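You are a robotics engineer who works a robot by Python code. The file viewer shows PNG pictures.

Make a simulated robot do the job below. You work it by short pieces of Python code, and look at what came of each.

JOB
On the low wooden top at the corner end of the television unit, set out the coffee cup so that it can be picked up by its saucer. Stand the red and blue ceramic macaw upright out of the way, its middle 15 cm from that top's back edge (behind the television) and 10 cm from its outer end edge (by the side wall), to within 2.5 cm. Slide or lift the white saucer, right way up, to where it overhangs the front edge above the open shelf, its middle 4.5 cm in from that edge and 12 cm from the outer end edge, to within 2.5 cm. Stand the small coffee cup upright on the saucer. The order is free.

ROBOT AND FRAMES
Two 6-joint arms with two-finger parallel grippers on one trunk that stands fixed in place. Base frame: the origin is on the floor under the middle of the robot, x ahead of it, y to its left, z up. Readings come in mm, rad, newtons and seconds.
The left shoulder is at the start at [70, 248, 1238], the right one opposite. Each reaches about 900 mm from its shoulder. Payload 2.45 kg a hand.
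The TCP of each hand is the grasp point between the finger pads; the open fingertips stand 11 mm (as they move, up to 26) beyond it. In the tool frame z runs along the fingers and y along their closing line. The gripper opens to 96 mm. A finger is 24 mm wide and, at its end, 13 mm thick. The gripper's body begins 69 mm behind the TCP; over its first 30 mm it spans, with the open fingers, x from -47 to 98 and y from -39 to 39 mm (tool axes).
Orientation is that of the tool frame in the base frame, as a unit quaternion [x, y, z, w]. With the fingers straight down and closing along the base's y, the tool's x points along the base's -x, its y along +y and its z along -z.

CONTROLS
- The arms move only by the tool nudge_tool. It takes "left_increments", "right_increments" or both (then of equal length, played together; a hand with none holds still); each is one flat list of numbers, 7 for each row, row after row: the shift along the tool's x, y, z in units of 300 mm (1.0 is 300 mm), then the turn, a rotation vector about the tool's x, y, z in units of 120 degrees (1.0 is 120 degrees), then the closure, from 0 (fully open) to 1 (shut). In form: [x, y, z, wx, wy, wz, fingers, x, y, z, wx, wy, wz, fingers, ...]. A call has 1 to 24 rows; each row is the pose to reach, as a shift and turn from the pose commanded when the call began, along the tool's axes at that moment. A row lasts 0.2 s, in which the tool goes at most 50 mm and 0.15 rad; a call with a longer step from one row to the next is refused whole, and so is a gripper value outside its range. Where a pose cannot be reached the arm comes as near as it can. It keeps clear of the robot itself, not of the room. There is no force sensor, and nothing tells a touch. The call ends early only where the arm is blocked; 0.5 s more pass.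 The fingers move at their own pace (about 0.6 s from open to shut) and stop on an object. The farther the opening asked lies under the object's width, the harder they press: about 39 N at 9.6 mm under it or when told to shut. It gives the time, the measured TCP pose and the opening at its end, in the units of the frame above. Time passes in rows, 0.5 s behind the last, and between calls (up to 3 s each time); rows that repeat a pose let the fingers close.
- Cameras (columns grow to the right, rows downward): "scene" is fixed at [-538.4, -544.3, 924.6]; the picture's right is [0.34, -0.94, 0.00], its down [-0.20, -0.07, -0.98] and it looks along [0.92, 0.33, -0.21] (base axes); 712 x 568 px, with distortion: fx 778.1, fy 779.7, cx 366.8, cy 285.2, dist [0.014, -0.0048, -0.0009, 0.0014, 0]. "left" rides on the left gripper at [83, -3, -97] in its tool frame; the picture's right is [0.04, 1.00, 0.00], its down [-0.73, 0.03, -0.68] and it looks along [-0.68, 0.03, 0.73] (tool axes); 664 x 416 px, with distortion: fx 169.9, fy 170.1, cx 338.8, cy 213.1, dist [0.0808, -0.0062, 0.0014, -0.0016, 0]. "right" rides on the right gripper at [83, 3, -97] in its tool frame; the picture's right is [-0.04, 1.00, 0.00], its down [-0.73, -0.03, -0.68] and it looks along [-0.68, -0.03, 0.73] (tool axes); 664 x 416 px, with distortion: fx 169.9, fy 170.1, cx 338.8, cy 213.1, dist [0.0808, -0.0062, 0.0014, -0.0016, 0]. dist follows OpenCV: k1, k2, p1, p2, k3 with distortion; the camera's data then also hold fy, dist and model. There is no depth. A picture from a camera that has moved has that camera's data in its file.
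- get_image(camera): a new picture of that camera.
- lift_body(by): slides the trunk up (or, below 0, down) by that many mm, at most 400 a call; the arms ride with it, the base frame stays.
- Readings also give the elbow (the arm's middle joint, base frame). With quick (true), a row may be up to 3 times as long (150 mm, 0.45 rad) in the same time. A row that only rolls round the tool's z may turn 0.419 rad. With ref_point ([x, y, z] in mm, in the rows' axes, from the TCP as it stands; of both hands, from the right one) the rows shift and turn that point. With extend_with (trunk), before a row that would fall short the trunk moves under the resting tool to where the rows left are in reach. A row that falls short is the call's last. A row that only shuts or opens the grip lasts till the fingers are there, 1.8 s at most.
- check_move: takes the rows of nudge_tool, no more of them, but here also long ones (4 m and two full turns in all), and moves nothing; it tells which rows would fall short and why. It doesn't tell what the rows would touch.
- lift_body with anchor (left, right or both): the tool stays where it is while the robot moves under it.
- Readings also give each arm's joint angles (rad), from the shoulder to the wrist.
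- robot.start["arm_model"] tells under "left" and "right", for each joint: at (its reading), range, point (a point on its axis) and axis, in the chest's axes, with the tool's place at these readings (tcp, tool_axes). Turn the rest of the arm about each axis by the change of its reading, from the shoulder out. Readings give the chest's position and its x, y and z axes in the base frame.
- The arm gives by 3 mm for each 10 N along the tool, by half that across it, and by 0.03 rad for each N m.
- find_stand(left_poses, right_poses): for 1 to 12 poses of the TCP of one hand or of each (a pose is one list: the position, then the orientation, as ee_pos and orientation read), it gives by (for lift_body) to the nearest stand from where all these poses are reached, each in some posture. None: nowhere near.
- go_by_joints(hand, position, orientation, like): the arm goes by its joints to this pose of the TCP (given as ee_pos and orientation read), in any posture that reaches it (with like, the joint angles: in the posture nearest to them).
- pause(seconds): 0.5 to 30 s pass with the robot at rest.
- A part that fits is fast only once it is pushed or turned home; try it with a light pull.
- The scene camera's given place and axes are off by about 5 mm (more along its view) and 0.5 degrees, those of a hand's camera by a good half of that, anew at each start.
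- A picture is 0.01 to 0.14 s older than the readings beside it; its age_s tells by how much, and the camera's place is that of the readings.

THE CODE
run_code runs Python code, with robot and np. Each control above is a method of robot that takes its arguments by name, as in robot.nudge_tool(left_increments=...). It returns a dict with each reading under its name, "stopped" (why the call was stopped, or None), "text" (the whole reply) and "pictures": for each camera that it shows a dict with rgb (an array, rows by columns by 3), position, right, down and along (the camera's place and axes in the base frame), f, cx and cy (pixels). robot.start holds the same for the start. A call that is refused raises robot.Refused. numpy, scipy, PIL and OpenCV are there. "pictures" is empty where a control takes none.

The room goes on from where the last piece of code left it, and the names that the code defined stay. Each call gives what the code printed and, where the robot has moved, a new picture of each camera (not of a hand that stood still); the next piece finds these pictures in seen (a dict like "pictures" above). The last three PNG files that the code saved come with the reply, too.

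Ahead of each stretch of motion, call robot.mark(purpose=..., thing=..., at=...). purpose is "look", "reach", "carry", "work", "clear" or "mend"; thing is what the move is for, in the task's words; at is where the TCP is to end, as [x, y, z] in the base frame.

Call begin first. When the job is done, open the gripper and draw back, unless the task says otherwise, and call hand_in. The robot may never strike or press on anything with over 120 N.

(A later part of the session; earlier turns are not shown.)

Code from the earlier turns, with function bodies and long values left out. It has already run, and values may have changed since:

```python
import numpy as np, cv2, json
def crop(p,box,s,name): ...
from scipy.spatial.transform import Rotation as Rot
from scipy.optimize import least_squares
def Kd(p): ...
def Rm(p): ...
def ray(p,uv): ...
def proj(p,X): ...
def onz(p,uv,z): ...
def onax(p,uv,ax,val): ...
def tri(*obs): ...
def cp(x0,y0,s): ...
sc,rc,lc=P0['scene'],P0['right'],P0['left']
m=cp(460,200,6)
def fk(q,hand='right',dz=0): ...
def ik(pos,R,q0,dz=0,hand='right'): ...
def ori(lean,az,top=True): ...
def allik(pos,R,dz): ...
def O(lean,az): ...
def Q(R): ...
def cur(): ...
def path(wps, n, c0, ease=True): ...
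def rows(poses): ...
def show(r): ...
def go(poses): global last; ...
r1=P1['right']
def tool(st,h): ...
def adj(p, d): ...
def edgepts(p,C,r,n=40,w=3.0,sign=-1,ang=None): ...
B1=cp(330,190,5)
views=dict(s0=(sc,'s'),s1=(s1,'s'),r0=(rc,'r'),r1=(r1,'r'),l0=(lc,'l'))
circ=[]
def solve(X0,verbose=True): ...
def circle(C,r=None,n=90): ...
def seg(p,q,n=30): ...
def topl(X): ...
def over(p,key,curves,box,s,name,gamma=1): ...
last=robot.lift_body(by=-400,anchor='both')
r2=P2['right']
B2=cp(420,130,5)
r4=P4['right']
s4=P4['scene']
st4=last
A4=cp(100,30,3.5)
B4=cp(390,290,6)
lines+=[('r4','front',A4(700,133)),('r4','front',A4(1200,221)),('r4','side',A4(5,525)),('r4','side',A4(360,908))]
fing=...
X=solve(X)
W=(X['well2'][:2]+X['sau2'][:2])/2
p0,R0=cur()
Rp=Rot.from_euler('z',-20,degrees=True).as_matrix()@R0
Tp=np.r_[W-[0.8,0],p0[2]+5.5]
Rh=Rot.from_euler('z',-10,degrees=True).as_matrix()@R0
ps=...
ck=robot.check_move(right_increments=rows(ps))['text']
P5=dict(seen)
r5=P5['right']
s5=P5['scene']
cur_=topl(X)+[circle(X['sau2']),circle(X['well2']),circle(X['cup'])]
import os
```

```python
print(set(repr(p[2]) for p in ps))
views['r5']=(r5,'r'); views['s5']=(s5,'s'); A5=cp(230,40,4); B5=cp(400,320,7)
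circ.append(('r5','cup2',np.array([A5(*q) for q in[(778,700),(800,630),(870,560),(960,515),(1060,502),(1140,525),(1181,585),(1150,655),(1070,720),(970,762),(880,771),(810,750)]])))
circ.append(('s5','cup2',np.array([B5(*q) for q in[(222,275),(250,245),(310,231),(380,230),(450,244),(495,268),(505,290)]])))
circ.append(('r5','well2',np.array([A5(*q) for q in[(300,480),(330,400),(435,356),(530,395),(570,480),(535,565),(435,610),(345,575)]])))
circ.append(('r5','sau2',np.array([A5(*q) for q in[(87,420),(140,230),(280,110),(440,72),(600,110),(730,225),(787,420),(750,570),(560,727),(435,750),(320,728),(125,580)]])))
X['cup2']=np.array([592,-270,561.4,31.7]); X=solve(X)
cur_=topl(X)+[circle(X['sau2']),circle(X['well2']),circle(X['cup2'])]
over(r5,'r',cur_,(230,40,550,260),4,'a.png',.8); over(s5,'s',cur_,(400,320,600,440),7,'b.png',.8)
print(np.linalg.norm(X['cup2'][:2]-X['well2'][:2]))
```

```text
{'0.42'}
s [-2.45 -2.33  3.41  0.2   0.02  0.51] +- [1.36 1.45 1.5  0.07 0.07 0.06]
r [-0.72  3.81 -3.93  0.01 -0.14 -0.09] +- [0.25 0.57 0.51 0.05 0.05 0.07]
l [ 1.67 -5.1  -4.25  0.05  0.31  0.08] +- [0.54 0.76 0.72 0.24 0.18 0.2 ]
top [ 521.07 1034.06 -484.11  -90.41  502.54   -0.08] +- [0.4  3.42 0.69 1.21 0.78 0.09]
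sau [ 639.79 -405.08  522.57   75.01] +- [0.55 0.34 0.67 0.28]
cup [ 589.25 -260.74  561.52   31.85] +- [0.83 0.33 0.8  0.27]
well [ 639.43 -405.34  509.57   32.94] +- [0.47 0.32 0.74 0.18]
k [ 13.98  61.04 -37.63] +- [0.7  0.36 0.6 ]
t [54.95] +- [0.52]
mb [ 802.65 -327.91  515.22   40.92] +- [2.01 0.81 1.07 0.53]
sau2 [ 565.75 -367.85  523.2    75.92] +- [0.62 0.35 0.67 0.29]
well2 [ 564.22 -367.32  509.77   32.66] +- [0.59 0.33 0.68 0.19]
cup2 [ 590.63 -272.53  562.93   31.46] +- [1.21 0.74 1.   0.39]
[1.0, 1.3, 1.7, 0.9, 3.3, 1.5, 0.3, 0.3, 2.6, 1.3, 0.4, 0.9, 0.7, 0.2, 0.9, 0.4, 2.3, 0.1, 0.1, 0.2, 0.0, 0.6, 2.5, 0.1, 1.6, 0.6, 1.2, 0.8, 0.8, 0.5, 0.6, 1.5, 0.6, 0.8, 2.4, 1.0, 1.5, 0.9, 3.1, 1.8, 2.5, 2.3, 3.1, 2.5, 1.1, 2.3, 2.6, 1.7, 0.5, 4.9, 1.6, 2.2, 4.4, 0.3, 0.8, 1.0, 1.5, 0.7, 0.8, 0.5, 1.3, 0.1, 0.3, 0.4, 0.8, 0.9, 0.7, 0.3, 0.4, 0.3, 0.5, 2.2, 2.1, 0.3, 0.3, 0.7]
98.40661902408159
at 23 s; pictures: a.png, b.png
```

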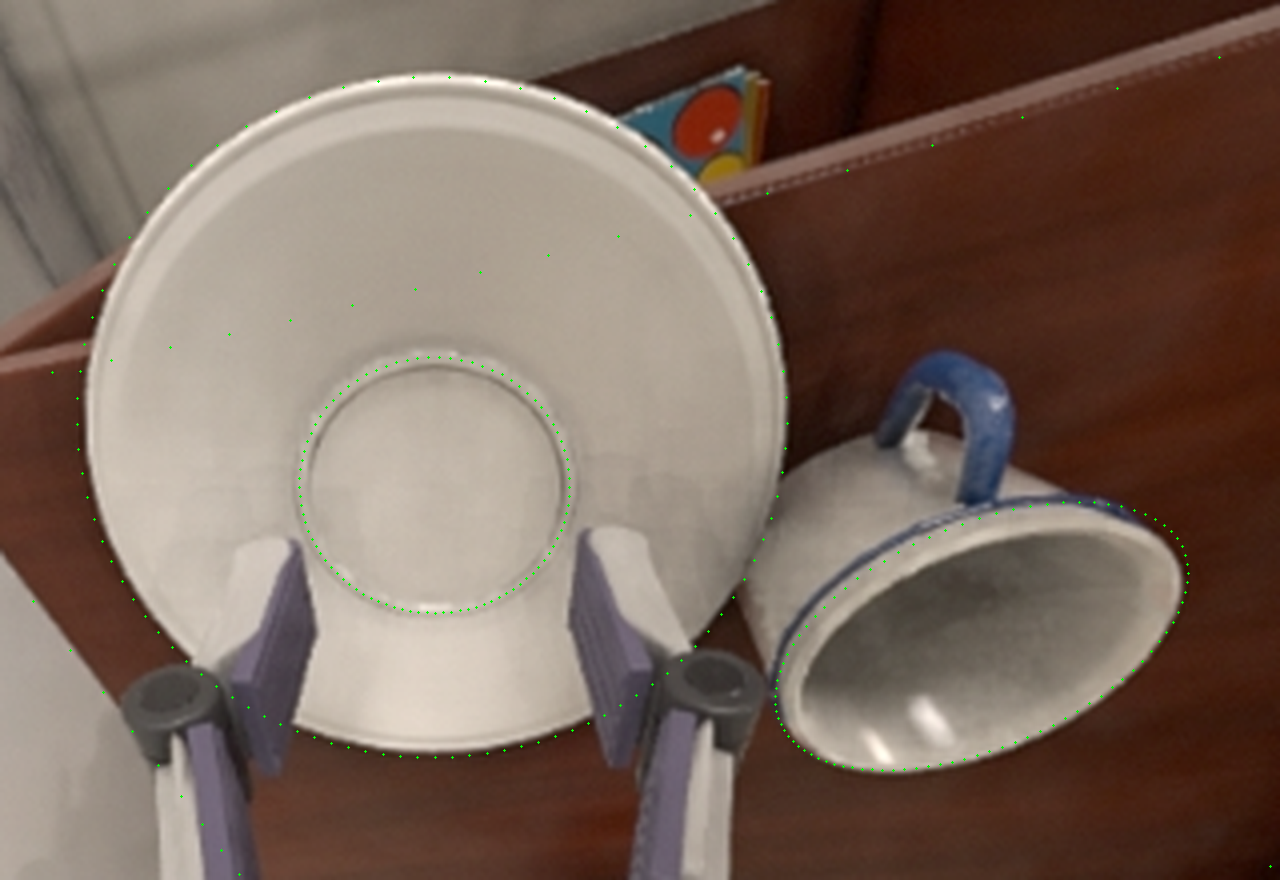

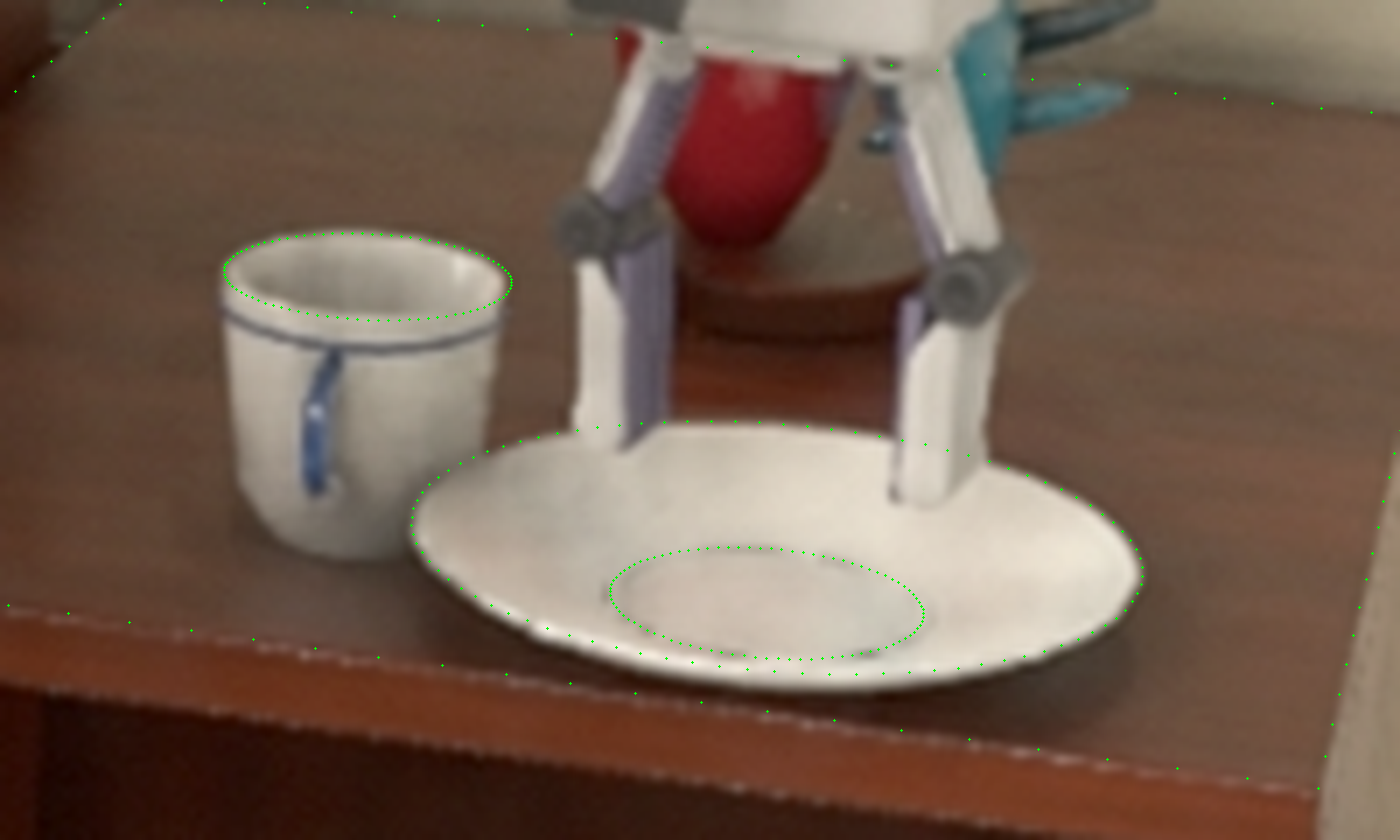

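```python
CUP=X['cup2'][:2].copy()
H,e=tri((adj(s5,X['s']),B5(316,420)),(adj(r5,X['r']),A5(985,385))); haz=np.degrees(np.arctan2(*(CUP-H[:2])[::-1])); print(H,e,haz)
Rc=O(0,float(np.clip(haz,-5,12))); p0,R0=cur(); Tc=np.r_[CUP,552.5]
ps=path([(p0+[0,0,26],R0,.42),(np.r_[578,-322,606],O(0,-3),0),(np.r_[CUP,588],Rc,0),(Tc,Rc,0)],12,.42)
ps=[(p,R,.42 if (i<5 and p[2]<592) else 0.) for i,(p,R,_) in enumerate(ps)]
ck=robot.check_move(right_increments=rows(ps))['text']; print(Tc,ck)
for p,R,c_ in ps: print(p.round(),c_)
if 'short' not in ck:
    robot.mark(purpose='mend',thing='small coffee cup',at=Tc.tolist()); go(ps)
```

```text
[ 547.1 -272.1  544. ] [array([-0.3, -0.3]), array([-1.3,  0. ])] -0.5597618362326451
[ 590.63 -272.53  552.5 ] every row is in reach
[ 567. -367.  570.] 0.42
[ 567. -367.  582.] 0.42
[ 567. -366.  591.] 0.42
[ 570. -355.  599.] 0.0
[ 575. -334.  605.] 0.0
[ 580. -315.  606.] 0.0
[ 585. -293.  601.] 0.0
[ 590. -276.  594.] 0.0
[ 591. -273.  585.] 0.0
[ 591. -273.  573.] 0.0
[ 591. -273.  560.] 0.0
[ 591. -273.  552.] 0.0
stopped None t 26.1
  right_ee_pos [591.4, -273.3, 551.4]
  right_orientation [0.01, 1.0, 0.001, -0.002]
  right_opening 95.7
  right_joint angles [2.131, 0.066, 0.0, 1.599, -0.065, -0.532, 0.017]
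  right_elbow [403.6, -270.6, 1014.9]
  left_ee_pos [563.7, 248.8, 774.7]
  chest position [3.9, -0.1, 840.0]
at 26 s; pictures: scene, right
```

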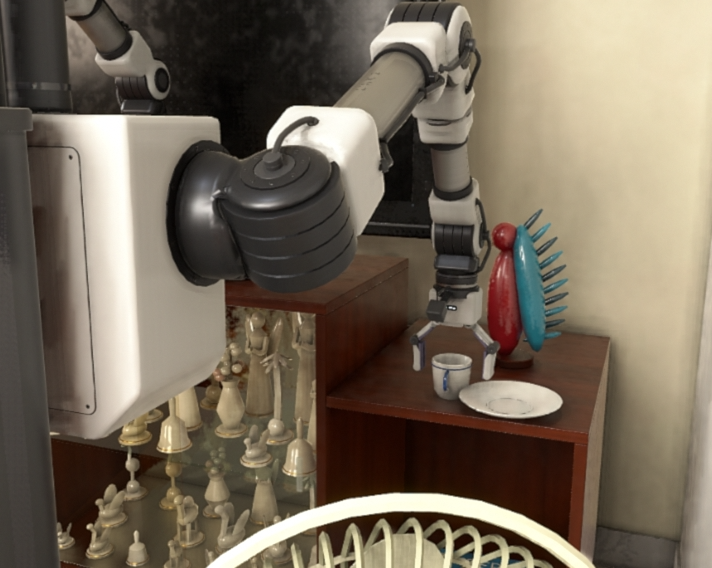

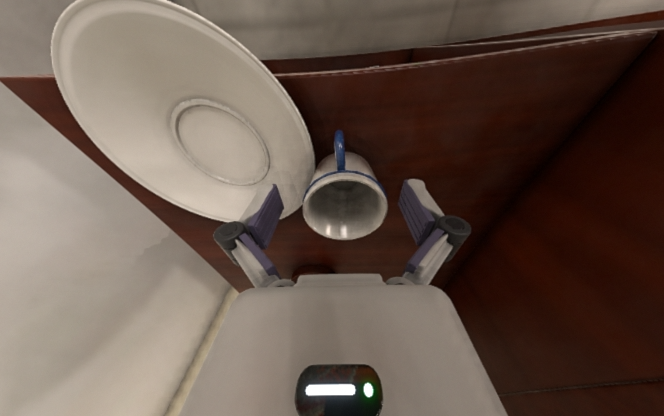

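```python
P6=dict(seen); r6=P6['right']; st6=last
r6A=adj(r6,X['r'])
E=edgepts(r6A,np.r_[CUP+[0,2],562],31.7,w=4,ang=np.arange(-90,91,12)); Pz=onz(r6A,E,562)
f_=least_squares(lambda x:np.linalg.norm(Pz[:,:2]-x,axis=1)-31.7,CUP,loss='soft_l1'); print(len(E),f_.x,f_.fun)
CUP=f_.x; p0,R0=cur(); Tg=np.r_[CUP,p0[2]]
if np.linalg.norm(Tg-p0)<6:
    robot.mark(purpose='mend',thing='small coffee cup',at=Tg.tolist())
    go([(Tg,R0,.15),(Tg,R0,1.),(Tg,R0,1.),(Tg,R0,1.)])
```

```text
15 [ 591.7  -271.88] [-1.19 -0.8  -0.55 -0.26 -0.09  0.14  0.01  0.42  0.56  0.2  -0.09 -0.29 -0.38 -1.51 -1.29]
stopped None t 27.2
  right_ee_pos [591.6, -272.7, 550.8]
  right_orientation [0.009, 1.0, 0.001, -0.003]
  right_opening 59.1
  right_joint angles [2.129, 0.063, 0.0, 1.597, -0.061, -0.536, 0.017]
  right_elbow [402.0, -272.4, 1014.8]
  left_ee_pos [563.7, 248.8, 774.7]
  chest position [3.9, -0.1, 840.0]
at 27 s; pictures: scene, right
```

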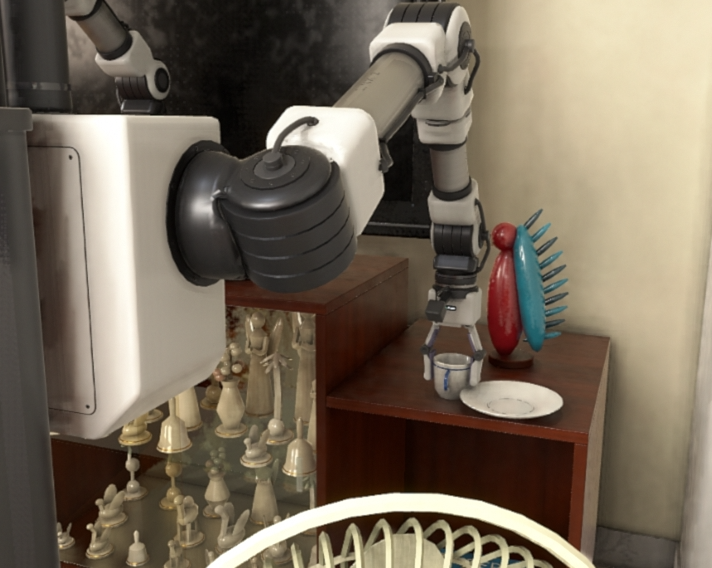

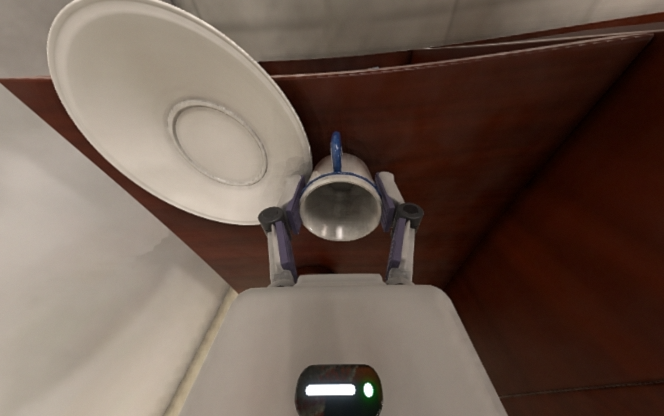

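```python
P7=dict(seen); r7=P7['right']; st7=last
def fitc(p,C,r,z,ang,w=4):
    pA=adj(p,X['r']); E=edgepts(pA,np.r_[C,z],r,w=w,ang=ang); Pz=onz(pA,E,z)
    f_=least_squares(lambda x:np.linalg.norm(Pz[:,:2]-x,axis=1)-r,C,loss='soft_l1'); return f_.x,len(E),np.abs(f_.fun).max()
angs=np.r_[np.arange(-110,20,10),np.arange(110,180,10)]
s6_=fitc(r6,X['sau2'][:2],75.5,523,angs,6); s7_=fitc(r7,X['sau2'][:2]+[0,-1.5],75.5,523,angs,6); print(s6_,s7_)
W=X['well2'][:2]+(s7_[0]-s6_[0]); 
cu=fitc(r7,CUP,31.5,562,np.arange(-60,61,10)); print('cup',cu,'well',W)
p0,R0=cur(); Rp=Rot.from_euler('z',-12,degrees=True).as_matrix()@R0; Rh=Rot.from_euler('z',-6,degrees=True).as_matrix()@R0
Tp=np.r_[W,p0[2]+5.0]
ps=path([(p0+[0,2,18],R0,1),(p0+[-1,0,38],R0,1),(np.r_[(p0[:2]+Tp[:2])/2,p0[2]+47],Rh,1),(Tp+[0,0,26],Rp,1),(Tp+[0,0,6],Rp,1)],13,1)+[(Tp+[0,0,2.5],Rp,1.),(Tp,Rp,1.)]
ck=robot.check_move(right_increments=rows(ps))['text']; print(Tp,ck)
if 'short' not in ck and np.linalg.norm(W-[564.5,-369])<4:
    robot.mark(purpose='carry',thing='small coffee cup',at=Tp.tolist()); go(ps)
```

```text
(array([ 565.09, -367.9 ]), 17, np.float64(3.0194821725555414)) (array([ 563.58, -367.5 ]), 19, np.float64(2.3796523990295384))
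cup (array([ 591.52, -272.5 ]), 13, np.float64(0.600065679875069)) well [ 562.71 -366.93]
[ 562.71 -366.93  555.8 ] every row is in reach
stopped None t 30.5
  right_ee_pos [563.3, -366.2, 557.8]
  right_orientation [0.113, 0.994, 0.0, -0.001]
  right_opening 59.1
  right_joint angles [2.185, 0.316, 0.0, 1.663, -0.365, -0.525, 0.283]
  right_elbow [379.6, -364.7, 1020.1]
  left_ee_pos [563.5, 248.4, 775.0]
  chest position [3.7, -0.5, 840.1]
at 30 s; pictures: scene, right
```

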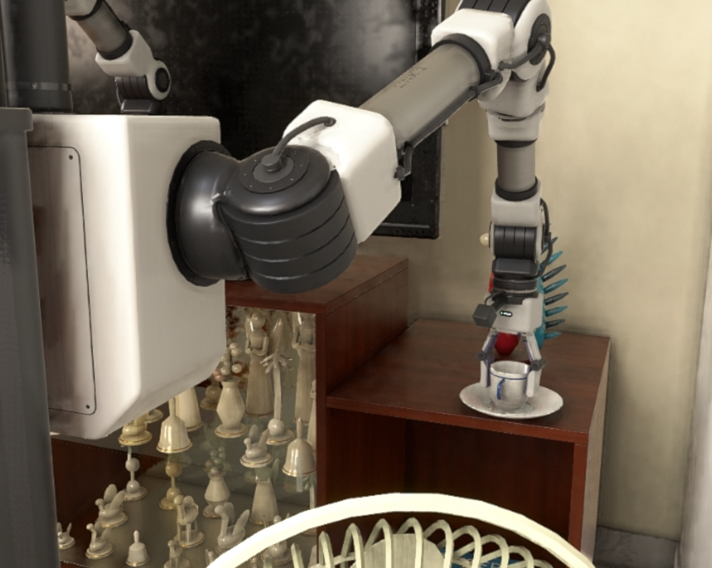

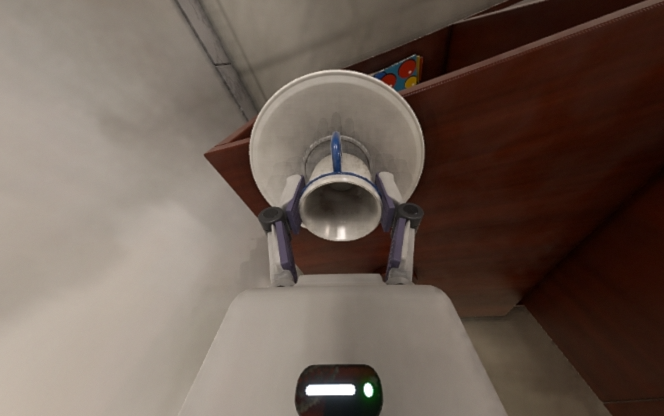

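```python
P8=dict(seen); r8=P8['right']; s8=P8['scene']; st8=last
s8_=fitc(r8,W,75.5,523,np.arange(70,290,10),6); print('saucer',s8_, 'cup',fitc(r8,W,31.5,569,np.arange(-70,51,10)))
over(r8,'r',[circle(np.r_[W,X['well2'][2:]])],(240,60,440,260),6,'a.png',.9); crop(s8,(450,330,580,430),10,'b.png')
print(X['mb'],X['top'])
# macaw front surfaces
r2A=adj(r2,X['r']); scA=adj(sc,X['s']); r1A=adj(r1,X['r'])
print('wingtip',tri((scA,m(463,910)),(r1A,B1(275,170))))
print('body bottom',onz(scA,m(268,935),515).round(), 'wing on x',[onax(scA,m(*q),0,795).round() for q in[(345,530),(503,530),(400,800),(508,800)]])
for nm,p,uvs in(('wing edge r2',r2A,[B2(400,630),B2(600,790),B2(800,980),B2(200,750),B2(290,950)]),('body edge r2',r2A,[B2(1000,405),B2(1215,500),B2(470,520),B2(510,700)])):
    print(nm,[np.degrees(np.arctan2(*ray(p,u)[:2][::-1])).round(1) for u in uvs],p['position'])
```

```text
saucer (array([ 565.81, -368.49]), 16, np.float64(0.889687845101534)) cup (array([ 566.05, -365.63]), 13, np.float64(0.5635445562860184))
[ 802.65 -327.91  515.22   40.92] [ 521.07 1034.06 -484.11  -90.41  502.54   -0.08]
wingtip (array([ 797.6, -373. ,  527.8]), [array([-0.6,  0. ]), array([-0.4,  0.2])])
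body bottom [ 794. -318.  515.] wing on x [array([ 795., -335.,  639.]), array([ 795., -379.,  642.]), array([ 795., -355.,  560.]), array([ 795., -385.,  563.])]
wing edge r2 [np.float64(13.4), np.float64(16.2), np.float64(17.7), np.float64(3.7), np.float64(3.7)] [ 623.67 -395.75  604.67]
body edge r2 [np.float64(31.2), np.float64(32.5), np.float64(17.9), np.float64(15.4)] [ 623.67 -395.75  604.67]
at 30 s; pictures: a.png, b.png
```

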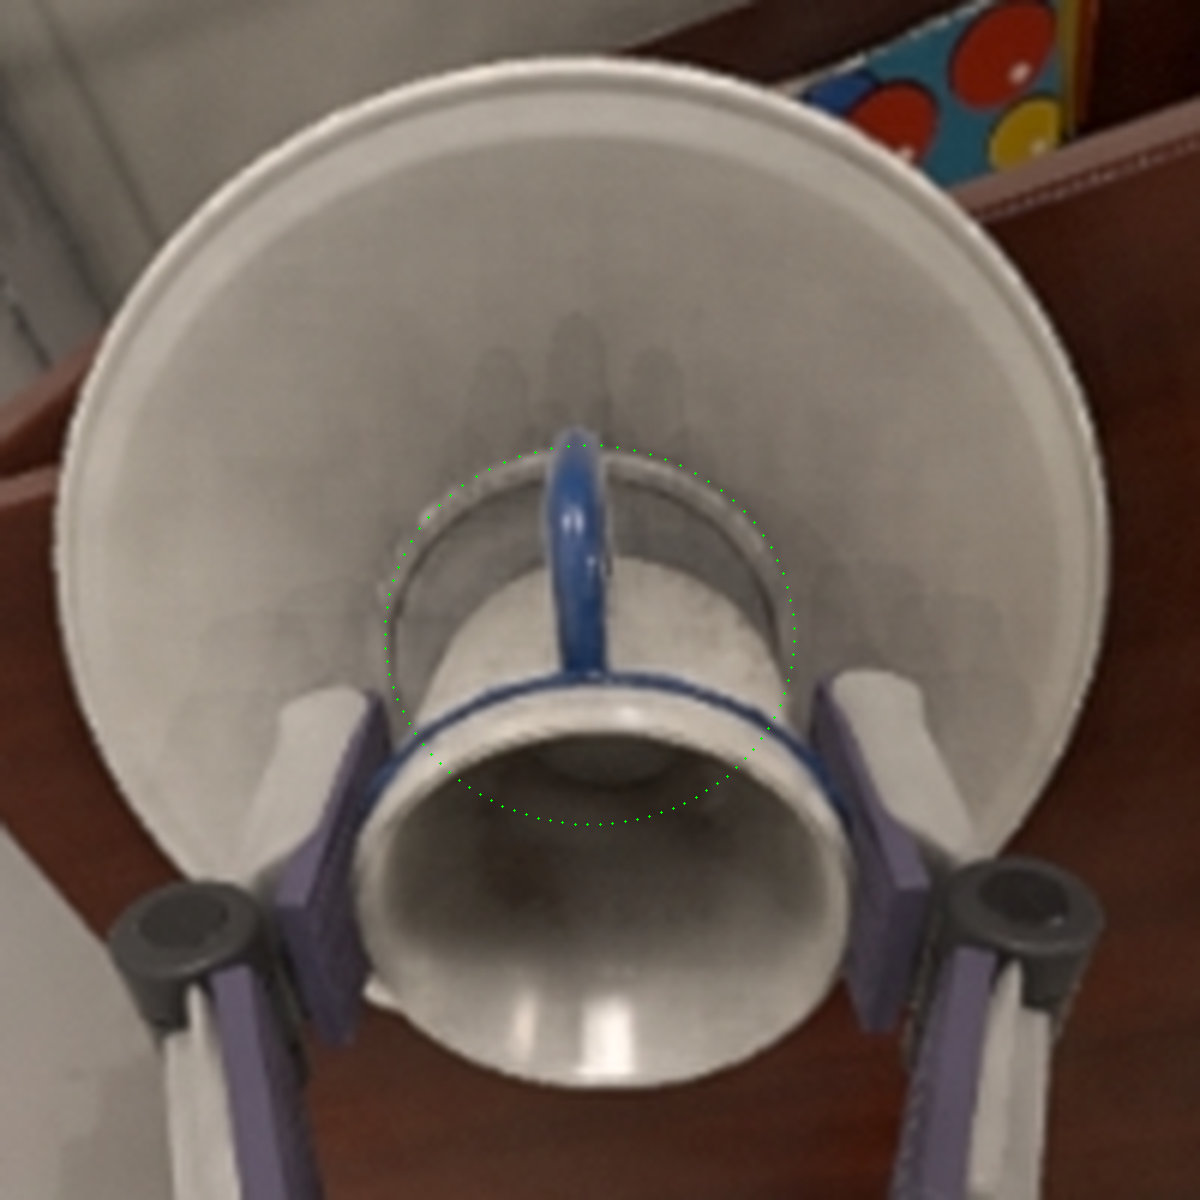

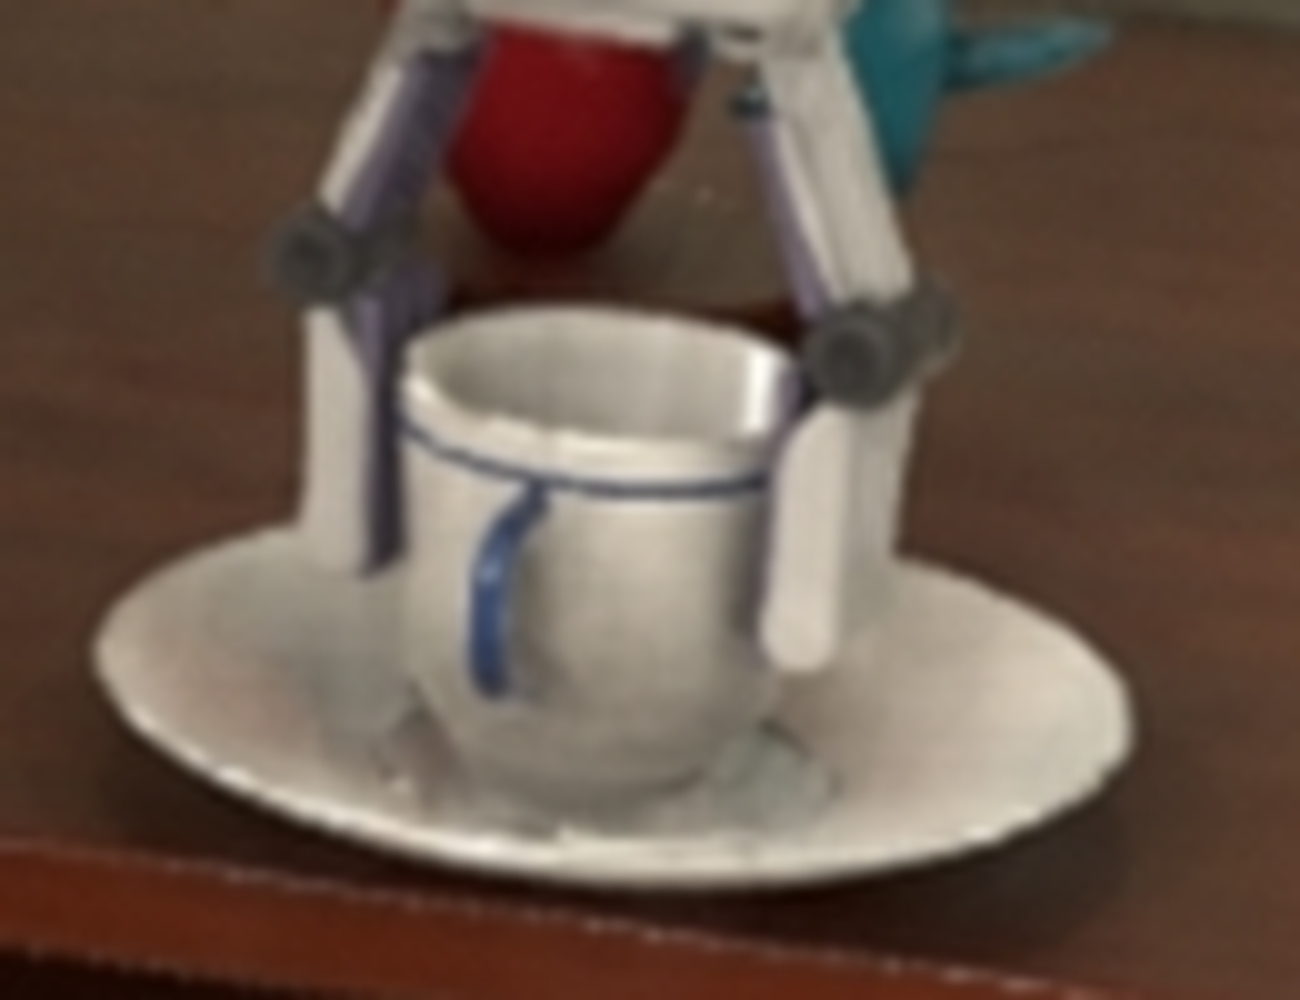

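```python
print('tv corner',tri((scA,np.array([437,238.5])),(r1A,B1(1187,505))))
MB=X['mb'][:2].copy(); MG=np.array([X['top'][1]-150,X['top'][2]+106]); dm=(MG-MB)/np.linalg.norm(MG-MB); print(MG,dm)
AZ=-16; Rm_=O(42,AZ); h=np.array([np.cos(np.radians(AZ)),np.sin(np.radians(AZ))]); OFF=18+np.sqrt(41**2-24**2)
Tm0=np.r_[MB-h*OFF-dm*14,533]; Tm1=np.r_[MG-h*OFF,531.5]; print(Tm0,Tm1)
p0,R0=cur()
def sim(ps,q):
    for p,R,cl in ps:
        q,e=ik(p,R,q,-396.5); pts_=fk(q,dz=-396.5)[2]; w=pts_[5]; el=pts_[3]
        chain=np.r_[seg(el,w,20),seg(w,p-R[:,2]*69,10)]
        dtv=np.linalg.norm(chain-np.c_[np.clip(chain[:,0],690,750),np.maximum(chain[:,1],-225),np.maximum(chain[:,2],732)],axis=1).min()
        cam=p+R@[98,0,-75]
        print(p.round(),round(cl,2),q[3:],round(e,1),'tv',round(dtv),'cam',cam.round(),'r',round(np.linalg.norm(cam[:2]-W)))
    return q
Rv=O(0,-13)
appr=lambda: path([(np.r_[p0[:2],596],R0,0),(np.r_[610,-345,632],O(10,-14),.1),(np.r_[705,-305,600],O(36,AZ),.5),(np.r_[Tm0[:2]-dm*4,552],Rm_,.5),(Tm0,Rm_,.5)],19,0)
q=sim(appr(),np.array(last['right_joint angles']))
q=sim([(Tm0+(Tm1-Tm0)*u,Rm_,.5) for u in np.linspace(.125,1,8)],q)
```

```text
tv corner (array([ 750.8, -200.4,  724.5]), [array([-0.3, -0.8]), array([-2. , -1.2])])
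[ 884.06 -378.11] [ 0.85 -0.52]
[ 741.47 -306.44  533.  ] [ 834.8  -363.98  531.5 ]
[ 563. -366.  565.] 0.0 [ 1.65 -0.36 -0.54  0.28] 0.0 tv 189 cam [ 468. -344.  640.] r 97
[ 563. -366.  575.] 0.0 [ 1.66 -0.36 -0.56  0.28] 0.0 tv 189 cam [ 468. -344.  650.] r 97
[ 563. -366.  587.] 0.0 [ 1.66 -0.36 -0.58  0.28] 0.0 tv 189 cam [ 468. -344.  662.] r 97
[ 563. -366.  598.] 0.0 [ 1.67 -0.36 -0.6   0.28] 0.0 tv 189 cam [ 468. -344.  673.] r 97
[ 570. -363.  611.] 0.01 [ 1.67 -0.36 -0.6   0.29] 0.0 tv 184 cam [ 473. -340.  683.] r 93
[ 585. -356.  623.] 0.04 [ 1.66 -0.35 -0.57  0.31] 0.0 tv 172 cam [ 484. -332.  690.] r 86
[ 603. -348.  631.] 0.08 [ 1.65 -0.35 -0.52  0.34] 0.0 tv 156 cam [ 499. -322.  691.] r 78
[ 620. -340.  631.] 0.13 [ 1.65 -0.37 -0.45  0.39] 0.0 tv 142 cam [ 512. -313.  683.] r 74
[ 638. -331.  628.] 0.22 [ 1.65 -0.45 -0.34  0.51] 0.0 tv 127 cam [ 526. -302.  670.] r 75
[ 658. -321.  623.] 0.32 [ 1.65 -0.65 -0.24  0.74] 0.0 tv 112 cam [ 542. -290.  653.] r 80
[ 677. -313.  615.] 0.42 [ 1.64 -1.11 -0.16  1.24] 0.0 tv 100 cam [ 559. -280.  634.] r 87
[ 693. -307.  607.] 0.48 [ 1.63 -1.72 -0.16  1.88] 0.0 tv 91 cam [ 575. -273.  616.] r 95
[ 707. -305.  598.] 0.5 [ 1.6  -2.06 -0.18  2.23] 0.0 tv 87 cam [ 589. -271.  601.] r 99
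[ 719. -305.  586.] 0.5 [ 1.56 -2.26 -0.22  2.44] 0.0 tv 86 cam [ 601. -271.  583.] r 104
[ 729. -304.  572.] 0.5 [ 1.52 -2.38 -0.25  2.56] 0.0 tv 88 cam [ 611. -270.  565.] r 108
[ 736. -304.  559.] 0.5 [ 1.49 -2.43 -0.27  2.62] 0.0 tv 92 cam [ 617. -270.  550.] r 111
[ 739. -304.  548.] 0.5 [ 1.46 -2.45 -0.27  2.63] 0.0 tv 96 cam [ 621. -271.  538.] r 113
[ 741. -306.  539.] 0.5 [ 1.44 -2.46 -0.27  2.65] 0.0 tv 99 cam [ 623. -272.  529.] r 113
[ 741. -306.  533.] 0.5 [ 1.43 -2.47 -0.27  2.66] 0.0 tv 102 cam [ 623. -273.  523.] r 112
[ 753. -314.  533.] 0.5 [ 1.37 -2.4  -0.24  2.57] 0.0 tv 97 cam [ 635. -280.  523.] r 113
[ 765. -321.  533.] 0.5 [ 1.31 -2.3  -0.21  2.45] 0.0 tv 94 cam [ 647. -287.  523.] r 116
[ 776. -328.  532.] 0.5 [ 1.24 -2.15 -0.18  2.29] 0.0 tv 92 cam [ 658. -294.  523.] r 120
[ 788. -335.  532.] 0.5 [ 1.17 -1.94 -0.16  2.07] 0.0 tv 92 cam [ 670. -301.  522.] r 126
[ 800. -342.  532.] 0.5 [ 1.09 -1.64 -0.14  1.76] 0.0 tv 93 cam [ 682. -308.  522.] r 132
[ 811. -350.  532.] 0.5 [ 1.01 -1.27 -0.14  1.38] 0.0 tv 95 cam [ 693. -316.  522.] r 140
[ 823. -357.  532.] 0.5 [ 0.92 -0.91 -0.16  1.01] 0.0 tv 98 cam [ 705. -323.  522.] r 149
[ 835. -364.  532.] 0.5 [ 0.81 -0.63 -0.19  0.72] 0.0 tv 102 cam [ 717. -330.  522.] r 158
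at 30 s; pictures: none, as the robot has not moved
```

```python
p0,R0=cur(); pd=p0+[0,0,-2]
robot.mark(purpose='clear',thing='small coffee cup',at=[p0[0],p0[1],602.])
go([(pd,R0,1.),(pd,R0,1.),(pd,R0,.2),(pd,R0,0.),(pd+[0,0,5],R0,0.),(pd+[0,0,19],R0,0.),(pd+[0,0,36],R0,0.),(pd+[0,0,46],R0,0.)])
```

```text
stopped None t 32.9
  right_ee_pos [560.9, -367.0, 601.4]
  right_orientation [0.113, 0.994, -0.002, -0.001]
  right_opening 95.5
  right_joint angles [2.286, 0.325, 0.0, 1.695, -0.386, -0.599, 0.3]
  right_elbow [359.9, -366.2, 1052.8]
  left_ee_pos [563.7, 248.4, 774.8]
  chest position [3.7, -0.5, 840.0]
at 33 s; pictures: scene, right
```

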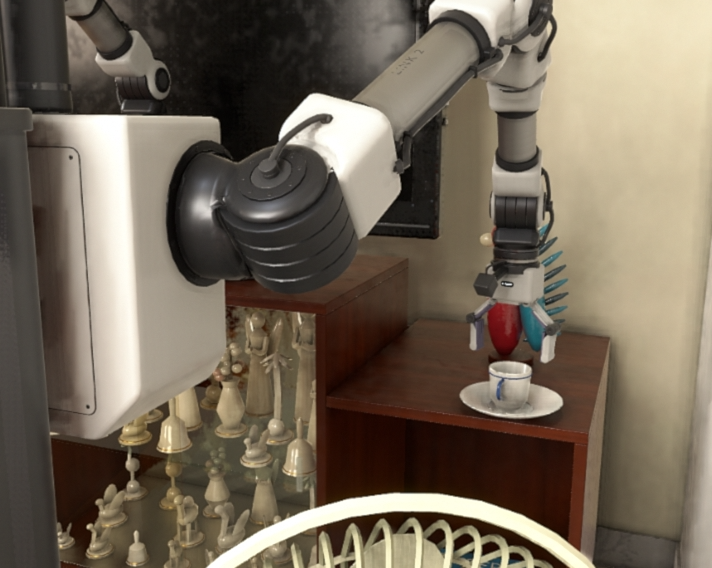

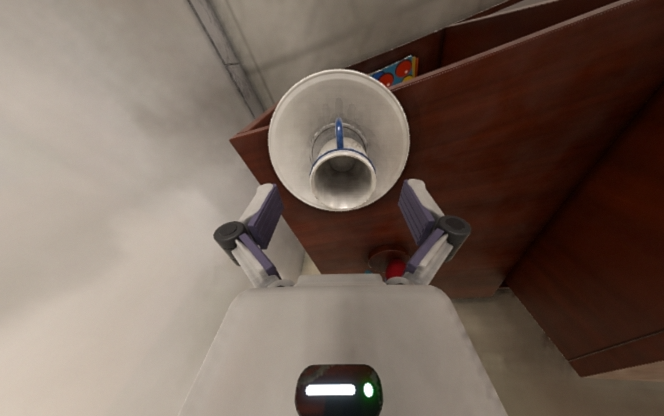

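```python
P9=dict(seen); st9=last
AZ=-20; Rm_=O(41,AZ); h=np.array([np.cos(np.radians(AZ)),np.sin(np.radians(AZ))])
Tm0=np.r_[MB-h*OFF-dm*14,534.5]; Tm1=np.r_[MG-h*OFF,532]
ps=path([(np.r_[595,-350,624],O(7,-15),.05),(np.r_[700,-303,604],O(34,AZ),.5),(np.r_[Tm0[:2]-dm*4,554],Rm_,.5),(Tm0,Rm_,.5)],17,0)
q=sim(ps,np.array(last['right_joint angles']))
ck=robot.check_move(right_increments=rows(ps))['text']; print(Tm0,ck)
if 'short' not in ck:
    robot.mark(purpose='reach',thing='red and blue ceramic macaw',at=Tm0.tolist()); go(ps)
```

```text
[ 565. -365.  606.] 0.0 [ 1.68 -0.37 -0.6   0.3 ] 0.0 tv 188 cam [ 469. -342.  679.] r 97
[ 572. -361.  612.] 0.01 [ 1.67 -0.37 -0.59  0.31] 0.0 tv 182 cam [ 474. -337.  683.] r 93
[ 581. -357.  619.] 0.02 [ 1.67 -0.36 -0.57  0.33] 0.0 tv 174 cam [ 481. -331.  687.] r 89
[ 592. -351.  624.] 0.05 [ 1.67 -0.36 -0.54  0.35] 0.0 tv 164 cam [ 490. -324.  687.] r 84
[ 606. -344.  624.] 0.08 [ 1.66 -0.37 -0.48  0.4 ] 0.0 tv 153 cam [ 501. -315.  681.] r 81
[ 622. -336.  622.] 0.15 [ 1.66 -0.41 -0.4   0.49] 0.0 tv 139 cam [ 514. -304.  672.] r 80
[ 640. -326.  620.] 0.25 [ 1.66 -0.51 -0.32  0.64] 0.0 tv 123 cam [ 529. -291.  660.] r 83
[ 658. -317.  616.] 0.35 [ 1.65 -0.73 -0.24  0.91] 0.0 tv 108 cam [ 545. -279.  646.] r 90
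[ 676. -309.  612.] 0.44 [ 1.63 -1.1  -0.19  1.32] 0.0 tv 95 cam [ 561. -269.  631.] r 98
[ 693. -304.  607.] 0.49 [ 1.61 -1.48 -0.19  1.73] 0.0 tv 85 cam [ 577. -262.  618.] r 106
[ 706. -303.  600.] 0.5 [ 1.58 -1.73 -0.2   1.99] 0.0 tv 79 cam [ 590. -260.  605.] r 110
[ 719. -302.  588.] 0.5 [ 1.54 -1.95 -0.23  2.21] 0.0 tv 77 cam [ 603. -260.  587.] r 115
[ 730. -301.  574.] 0.5 [ 1.5  -2.09 -0.25  2.35] 0.0 tv 78 cam [ 614. -259.  569.] r 120
[ 737. -301.  561.] 0.5 [ 1.46 -2.15 -0.27  2.42] 0.0 tv 81 cam [ 621. -259.  553.] r 123
[ 740. -301.  550.] 0.5 [ 1.43 -2.17 -0.27  2.44] 0.0 tv 84 cam [ 625. -259.  542.] r 124
[ 742. -302.  541.] 0.5 [ 1.41 -2.18 -0.27  2.45] 0.0 tv 88 cam [ 626. -260.  533.] r 124
[ 743. -303.  534.] 0.5 [ 1.4  -2.19 -0.27  2.46] 0.0 tv 91 cam [ 627. -261.  527.] r 124
[ 742.58 -303.04  534.5 ] every row is in reach
stopped None t 36.8
  right_ee_pos [746.3, -302.2, 532.3]
  right_orientation [0.161, 0.923, -0.058, 0.344]
  right_opening 48.6
  right_joint angles [1.937, 0.019, 0.0, 1.408, -2.211, -0.267, 2.478]
  right_elbow [431.7, -253.2, 943.8]
  left_ee_pos [563.6, 248.8, 774.8]
  chest position [4.1, -0.1, 840.0]
at 37 s; pictures: scene, right
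```

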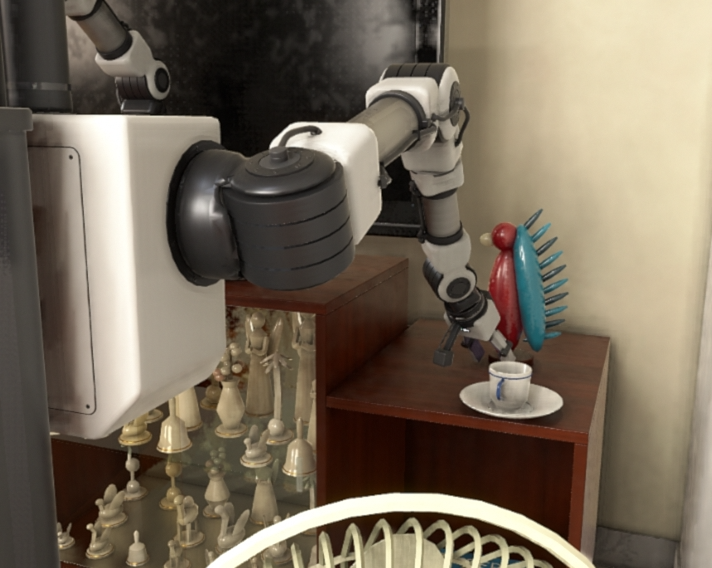

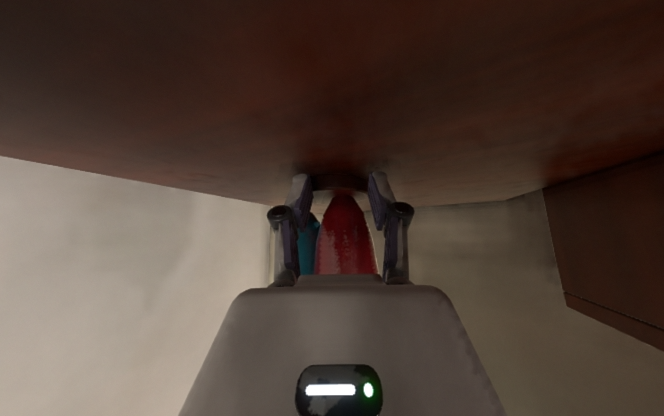

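```python
P10=dict(seen); r10=P10['right']; s10=P10['scene']; st10=last
T,R=cur()
tips=[seg(T+R@[12,s_*24.3,23.5],T+R@[-12,s_*24.3,23.5],8) for s_ in(1,-1)]; print(tips[0][[0,-1]],tips[1][[0,-1]])
over(r10,'r',[circle(X['mb'],n=60),circle(np.r_[MB,502.5,41],n=60)]+tips,(260,140,430,260),7,'a.png',.5); over(r10,'r',[],(260,140,430,260),7,'b.png',.45); over(s10,'s',[],(410,260,580,420),7,'c.png',.7)
```

```text
[[ 760.45 -281.36  506.76]
 [ 777.52 -287.53  522.46]] [[ 744.06 -327.11  506.58]
 [ 761.13 -333.29  522.28]]
at 37 s; pictures: a.png, b.png, c.png
```

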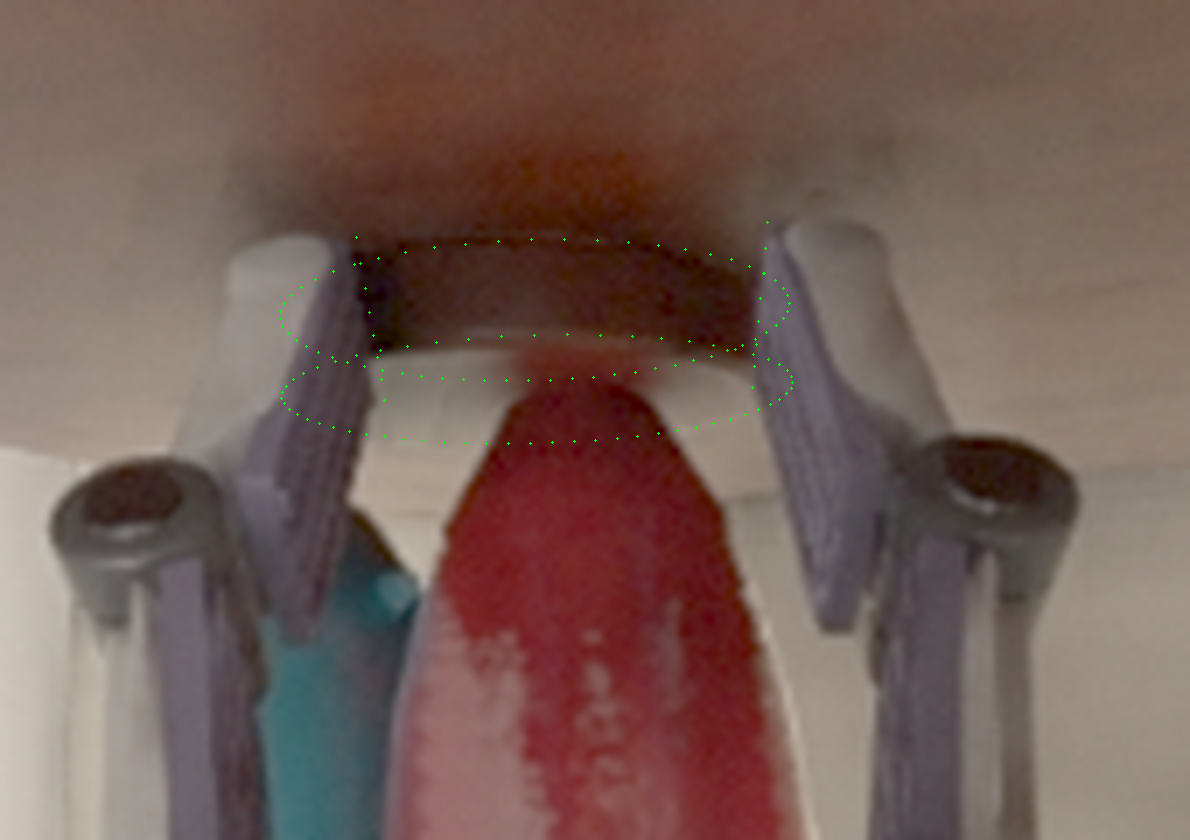

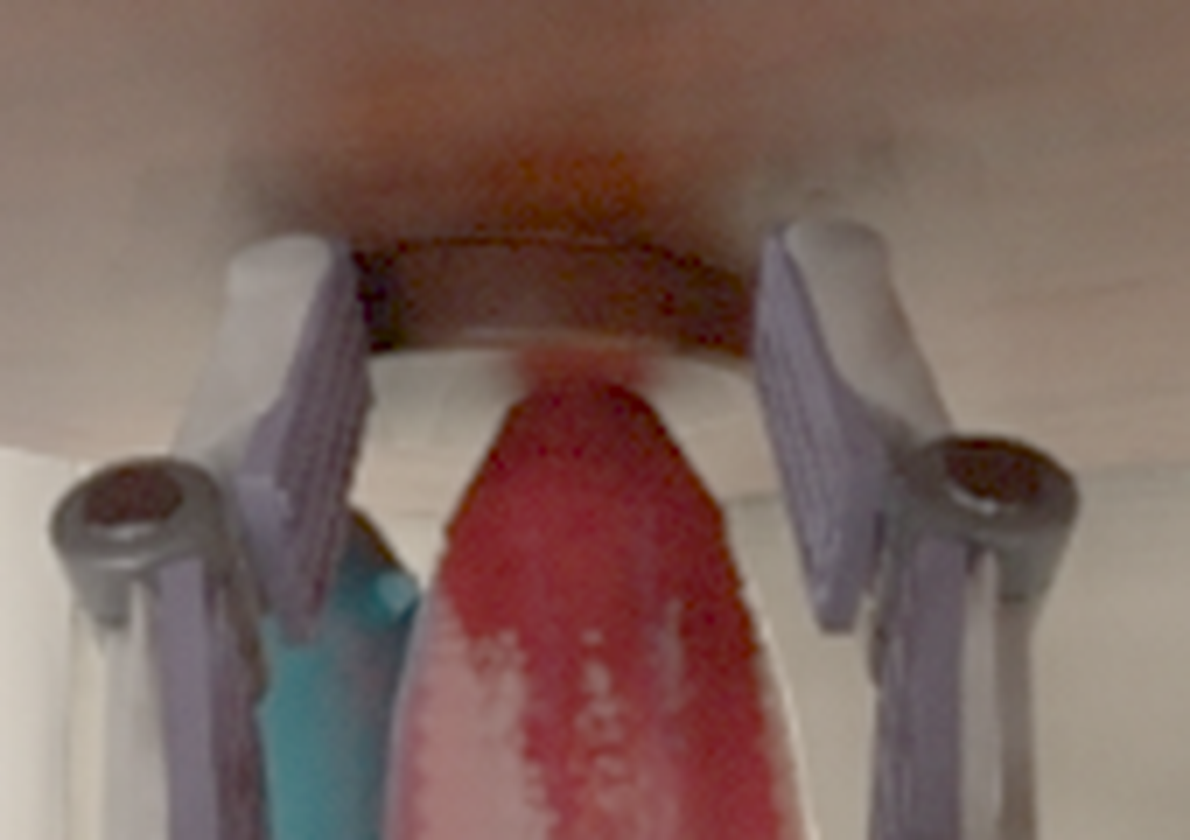

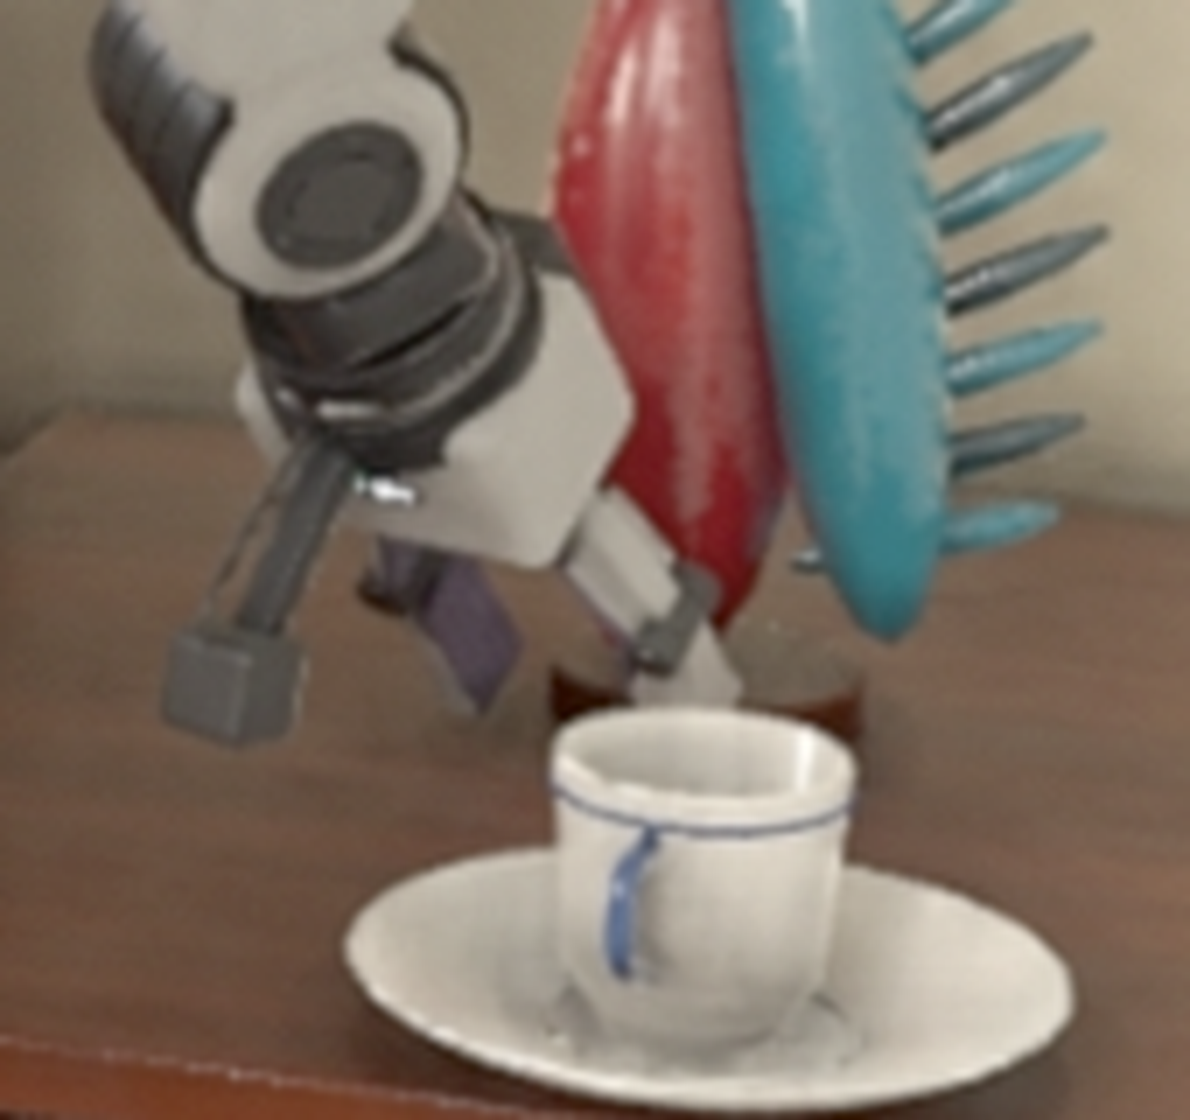

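```python
p0,R0=cur(); Ta=np.r_[MB-h*OFF+dm*10,532.3]
ps=path([(Ta,Rm_,.5)],6,.5); print(Ta-p0)
ps=[(p,R,.5) for p,R,_ in ps]
robot.mark(purpose='carry',thing='red and blue ceramic macaw',at=Tm1.tolist()); go(ps)
```

```text
[ 16.71 -13.44   0.  ]
stopped None t 38.4
  right_ee_pos [761.2, -314.2, 536.8]
  right_orientation [0.165, 0.923, -0.062, 0.343]
  right_opening 49.2
  right_joint angles [1.913, 0.038, 0.0, 1.325, -2.016, -0.239, 2.264]
  right_elbow [435.4, -260.5, 938.0]
  left_ee_pos [563.5, 248.9, 774.8]
  chest position [3.6, 0.1, 840.0]
at 38 s; pictures: scene, right
```

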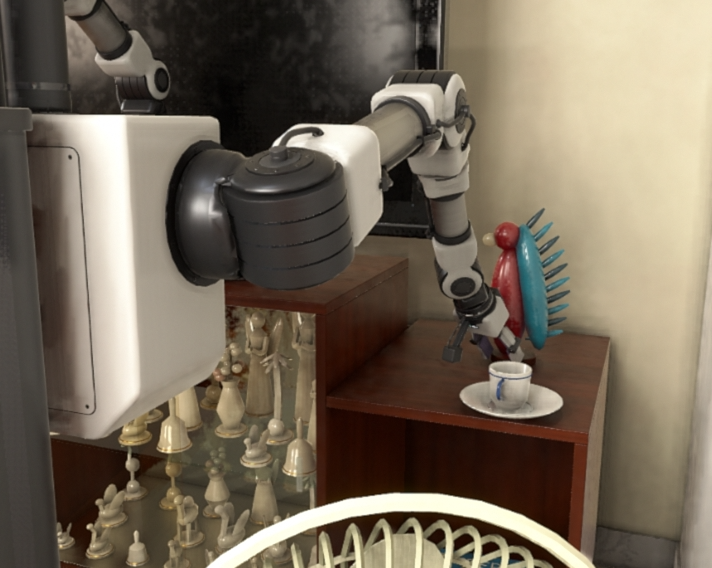

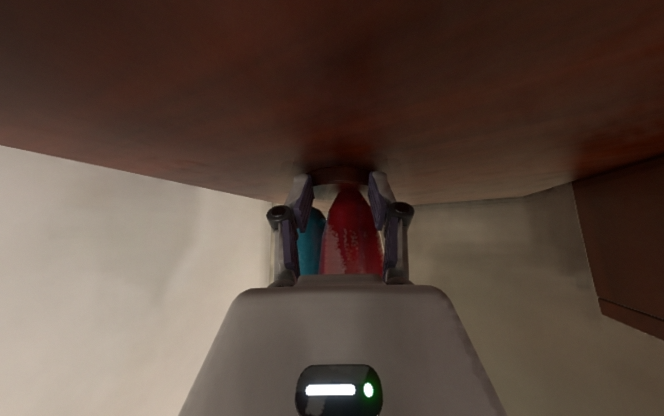

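```python
P11=dict(seen); r11=P11['right']; s11=P11['scene']; st11=last
T,R=cur()
tips=[seg(T+R@[12,s_*24.6,23.5],T+R@[-12,s_*24.6,23.5],8) for s_ in(1,-1)]; print(tips[0][[0,-1]],tips[1][[0,-1]])
M2=MB+dm*7
over(r11,'r',[circle(np.r_[M2,515.2,41],n=60),circle(np.r_[M2,502.5,41],n=60)]+tips,(260,140,430,260),7,'a.png',.45)
im=np.hstack([s10['rgb'][195:385,470:590],s11['rgb'][195:385,470:590]]); crop(im,(0,0,240,190),6,'b.png')
def shift(pa,pb,box):
    x0,y0,x1,y1=box; A_=pa['rgb'][y0:y1,x0:x1].astype(np.float32); B_=pb['rgb'].astype(np.float32)
    from scipy.ndimage import shift as sh
    def f(v): 
        Bc=cv2.getRectSubPix(B_,(x1-x0,y1-y0),((x0+x1-1)/2+v[0],(y0+y1-1)/2+v[1])); return (Bc-A_).ravel()
    return least_squares(f,[3.1,-.6],diff_step=.03).x
print('head',shift(s10,s11,(490,205,560,262)),'wing low',shift(s10,s11,(526,318,570,345)))
print('expected for a level 8 mm slide',proj(scA,np.r_[MB+dm*8,740])-proj(scA,np.r_[MB,740]),proj(scA,np.r_[MB+dm*8,550])-proj(scA,np.r_[MB,550]))
```

```text
[[ 775.6  -293.33  511.14]
 [ 792.65 -299.62  526.81]] [[ 758.53 -339.48  511.2 ]
 [ 775.58 -345.76  526.88]]
head [ 2.67 -1.29] wing low [ 2.48 -2.22]
expected for a level 8 mm slide [ 3.1  -0.38] [ 3.03 -0.74]
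at 38 s; pictures: a.png, b.png
```

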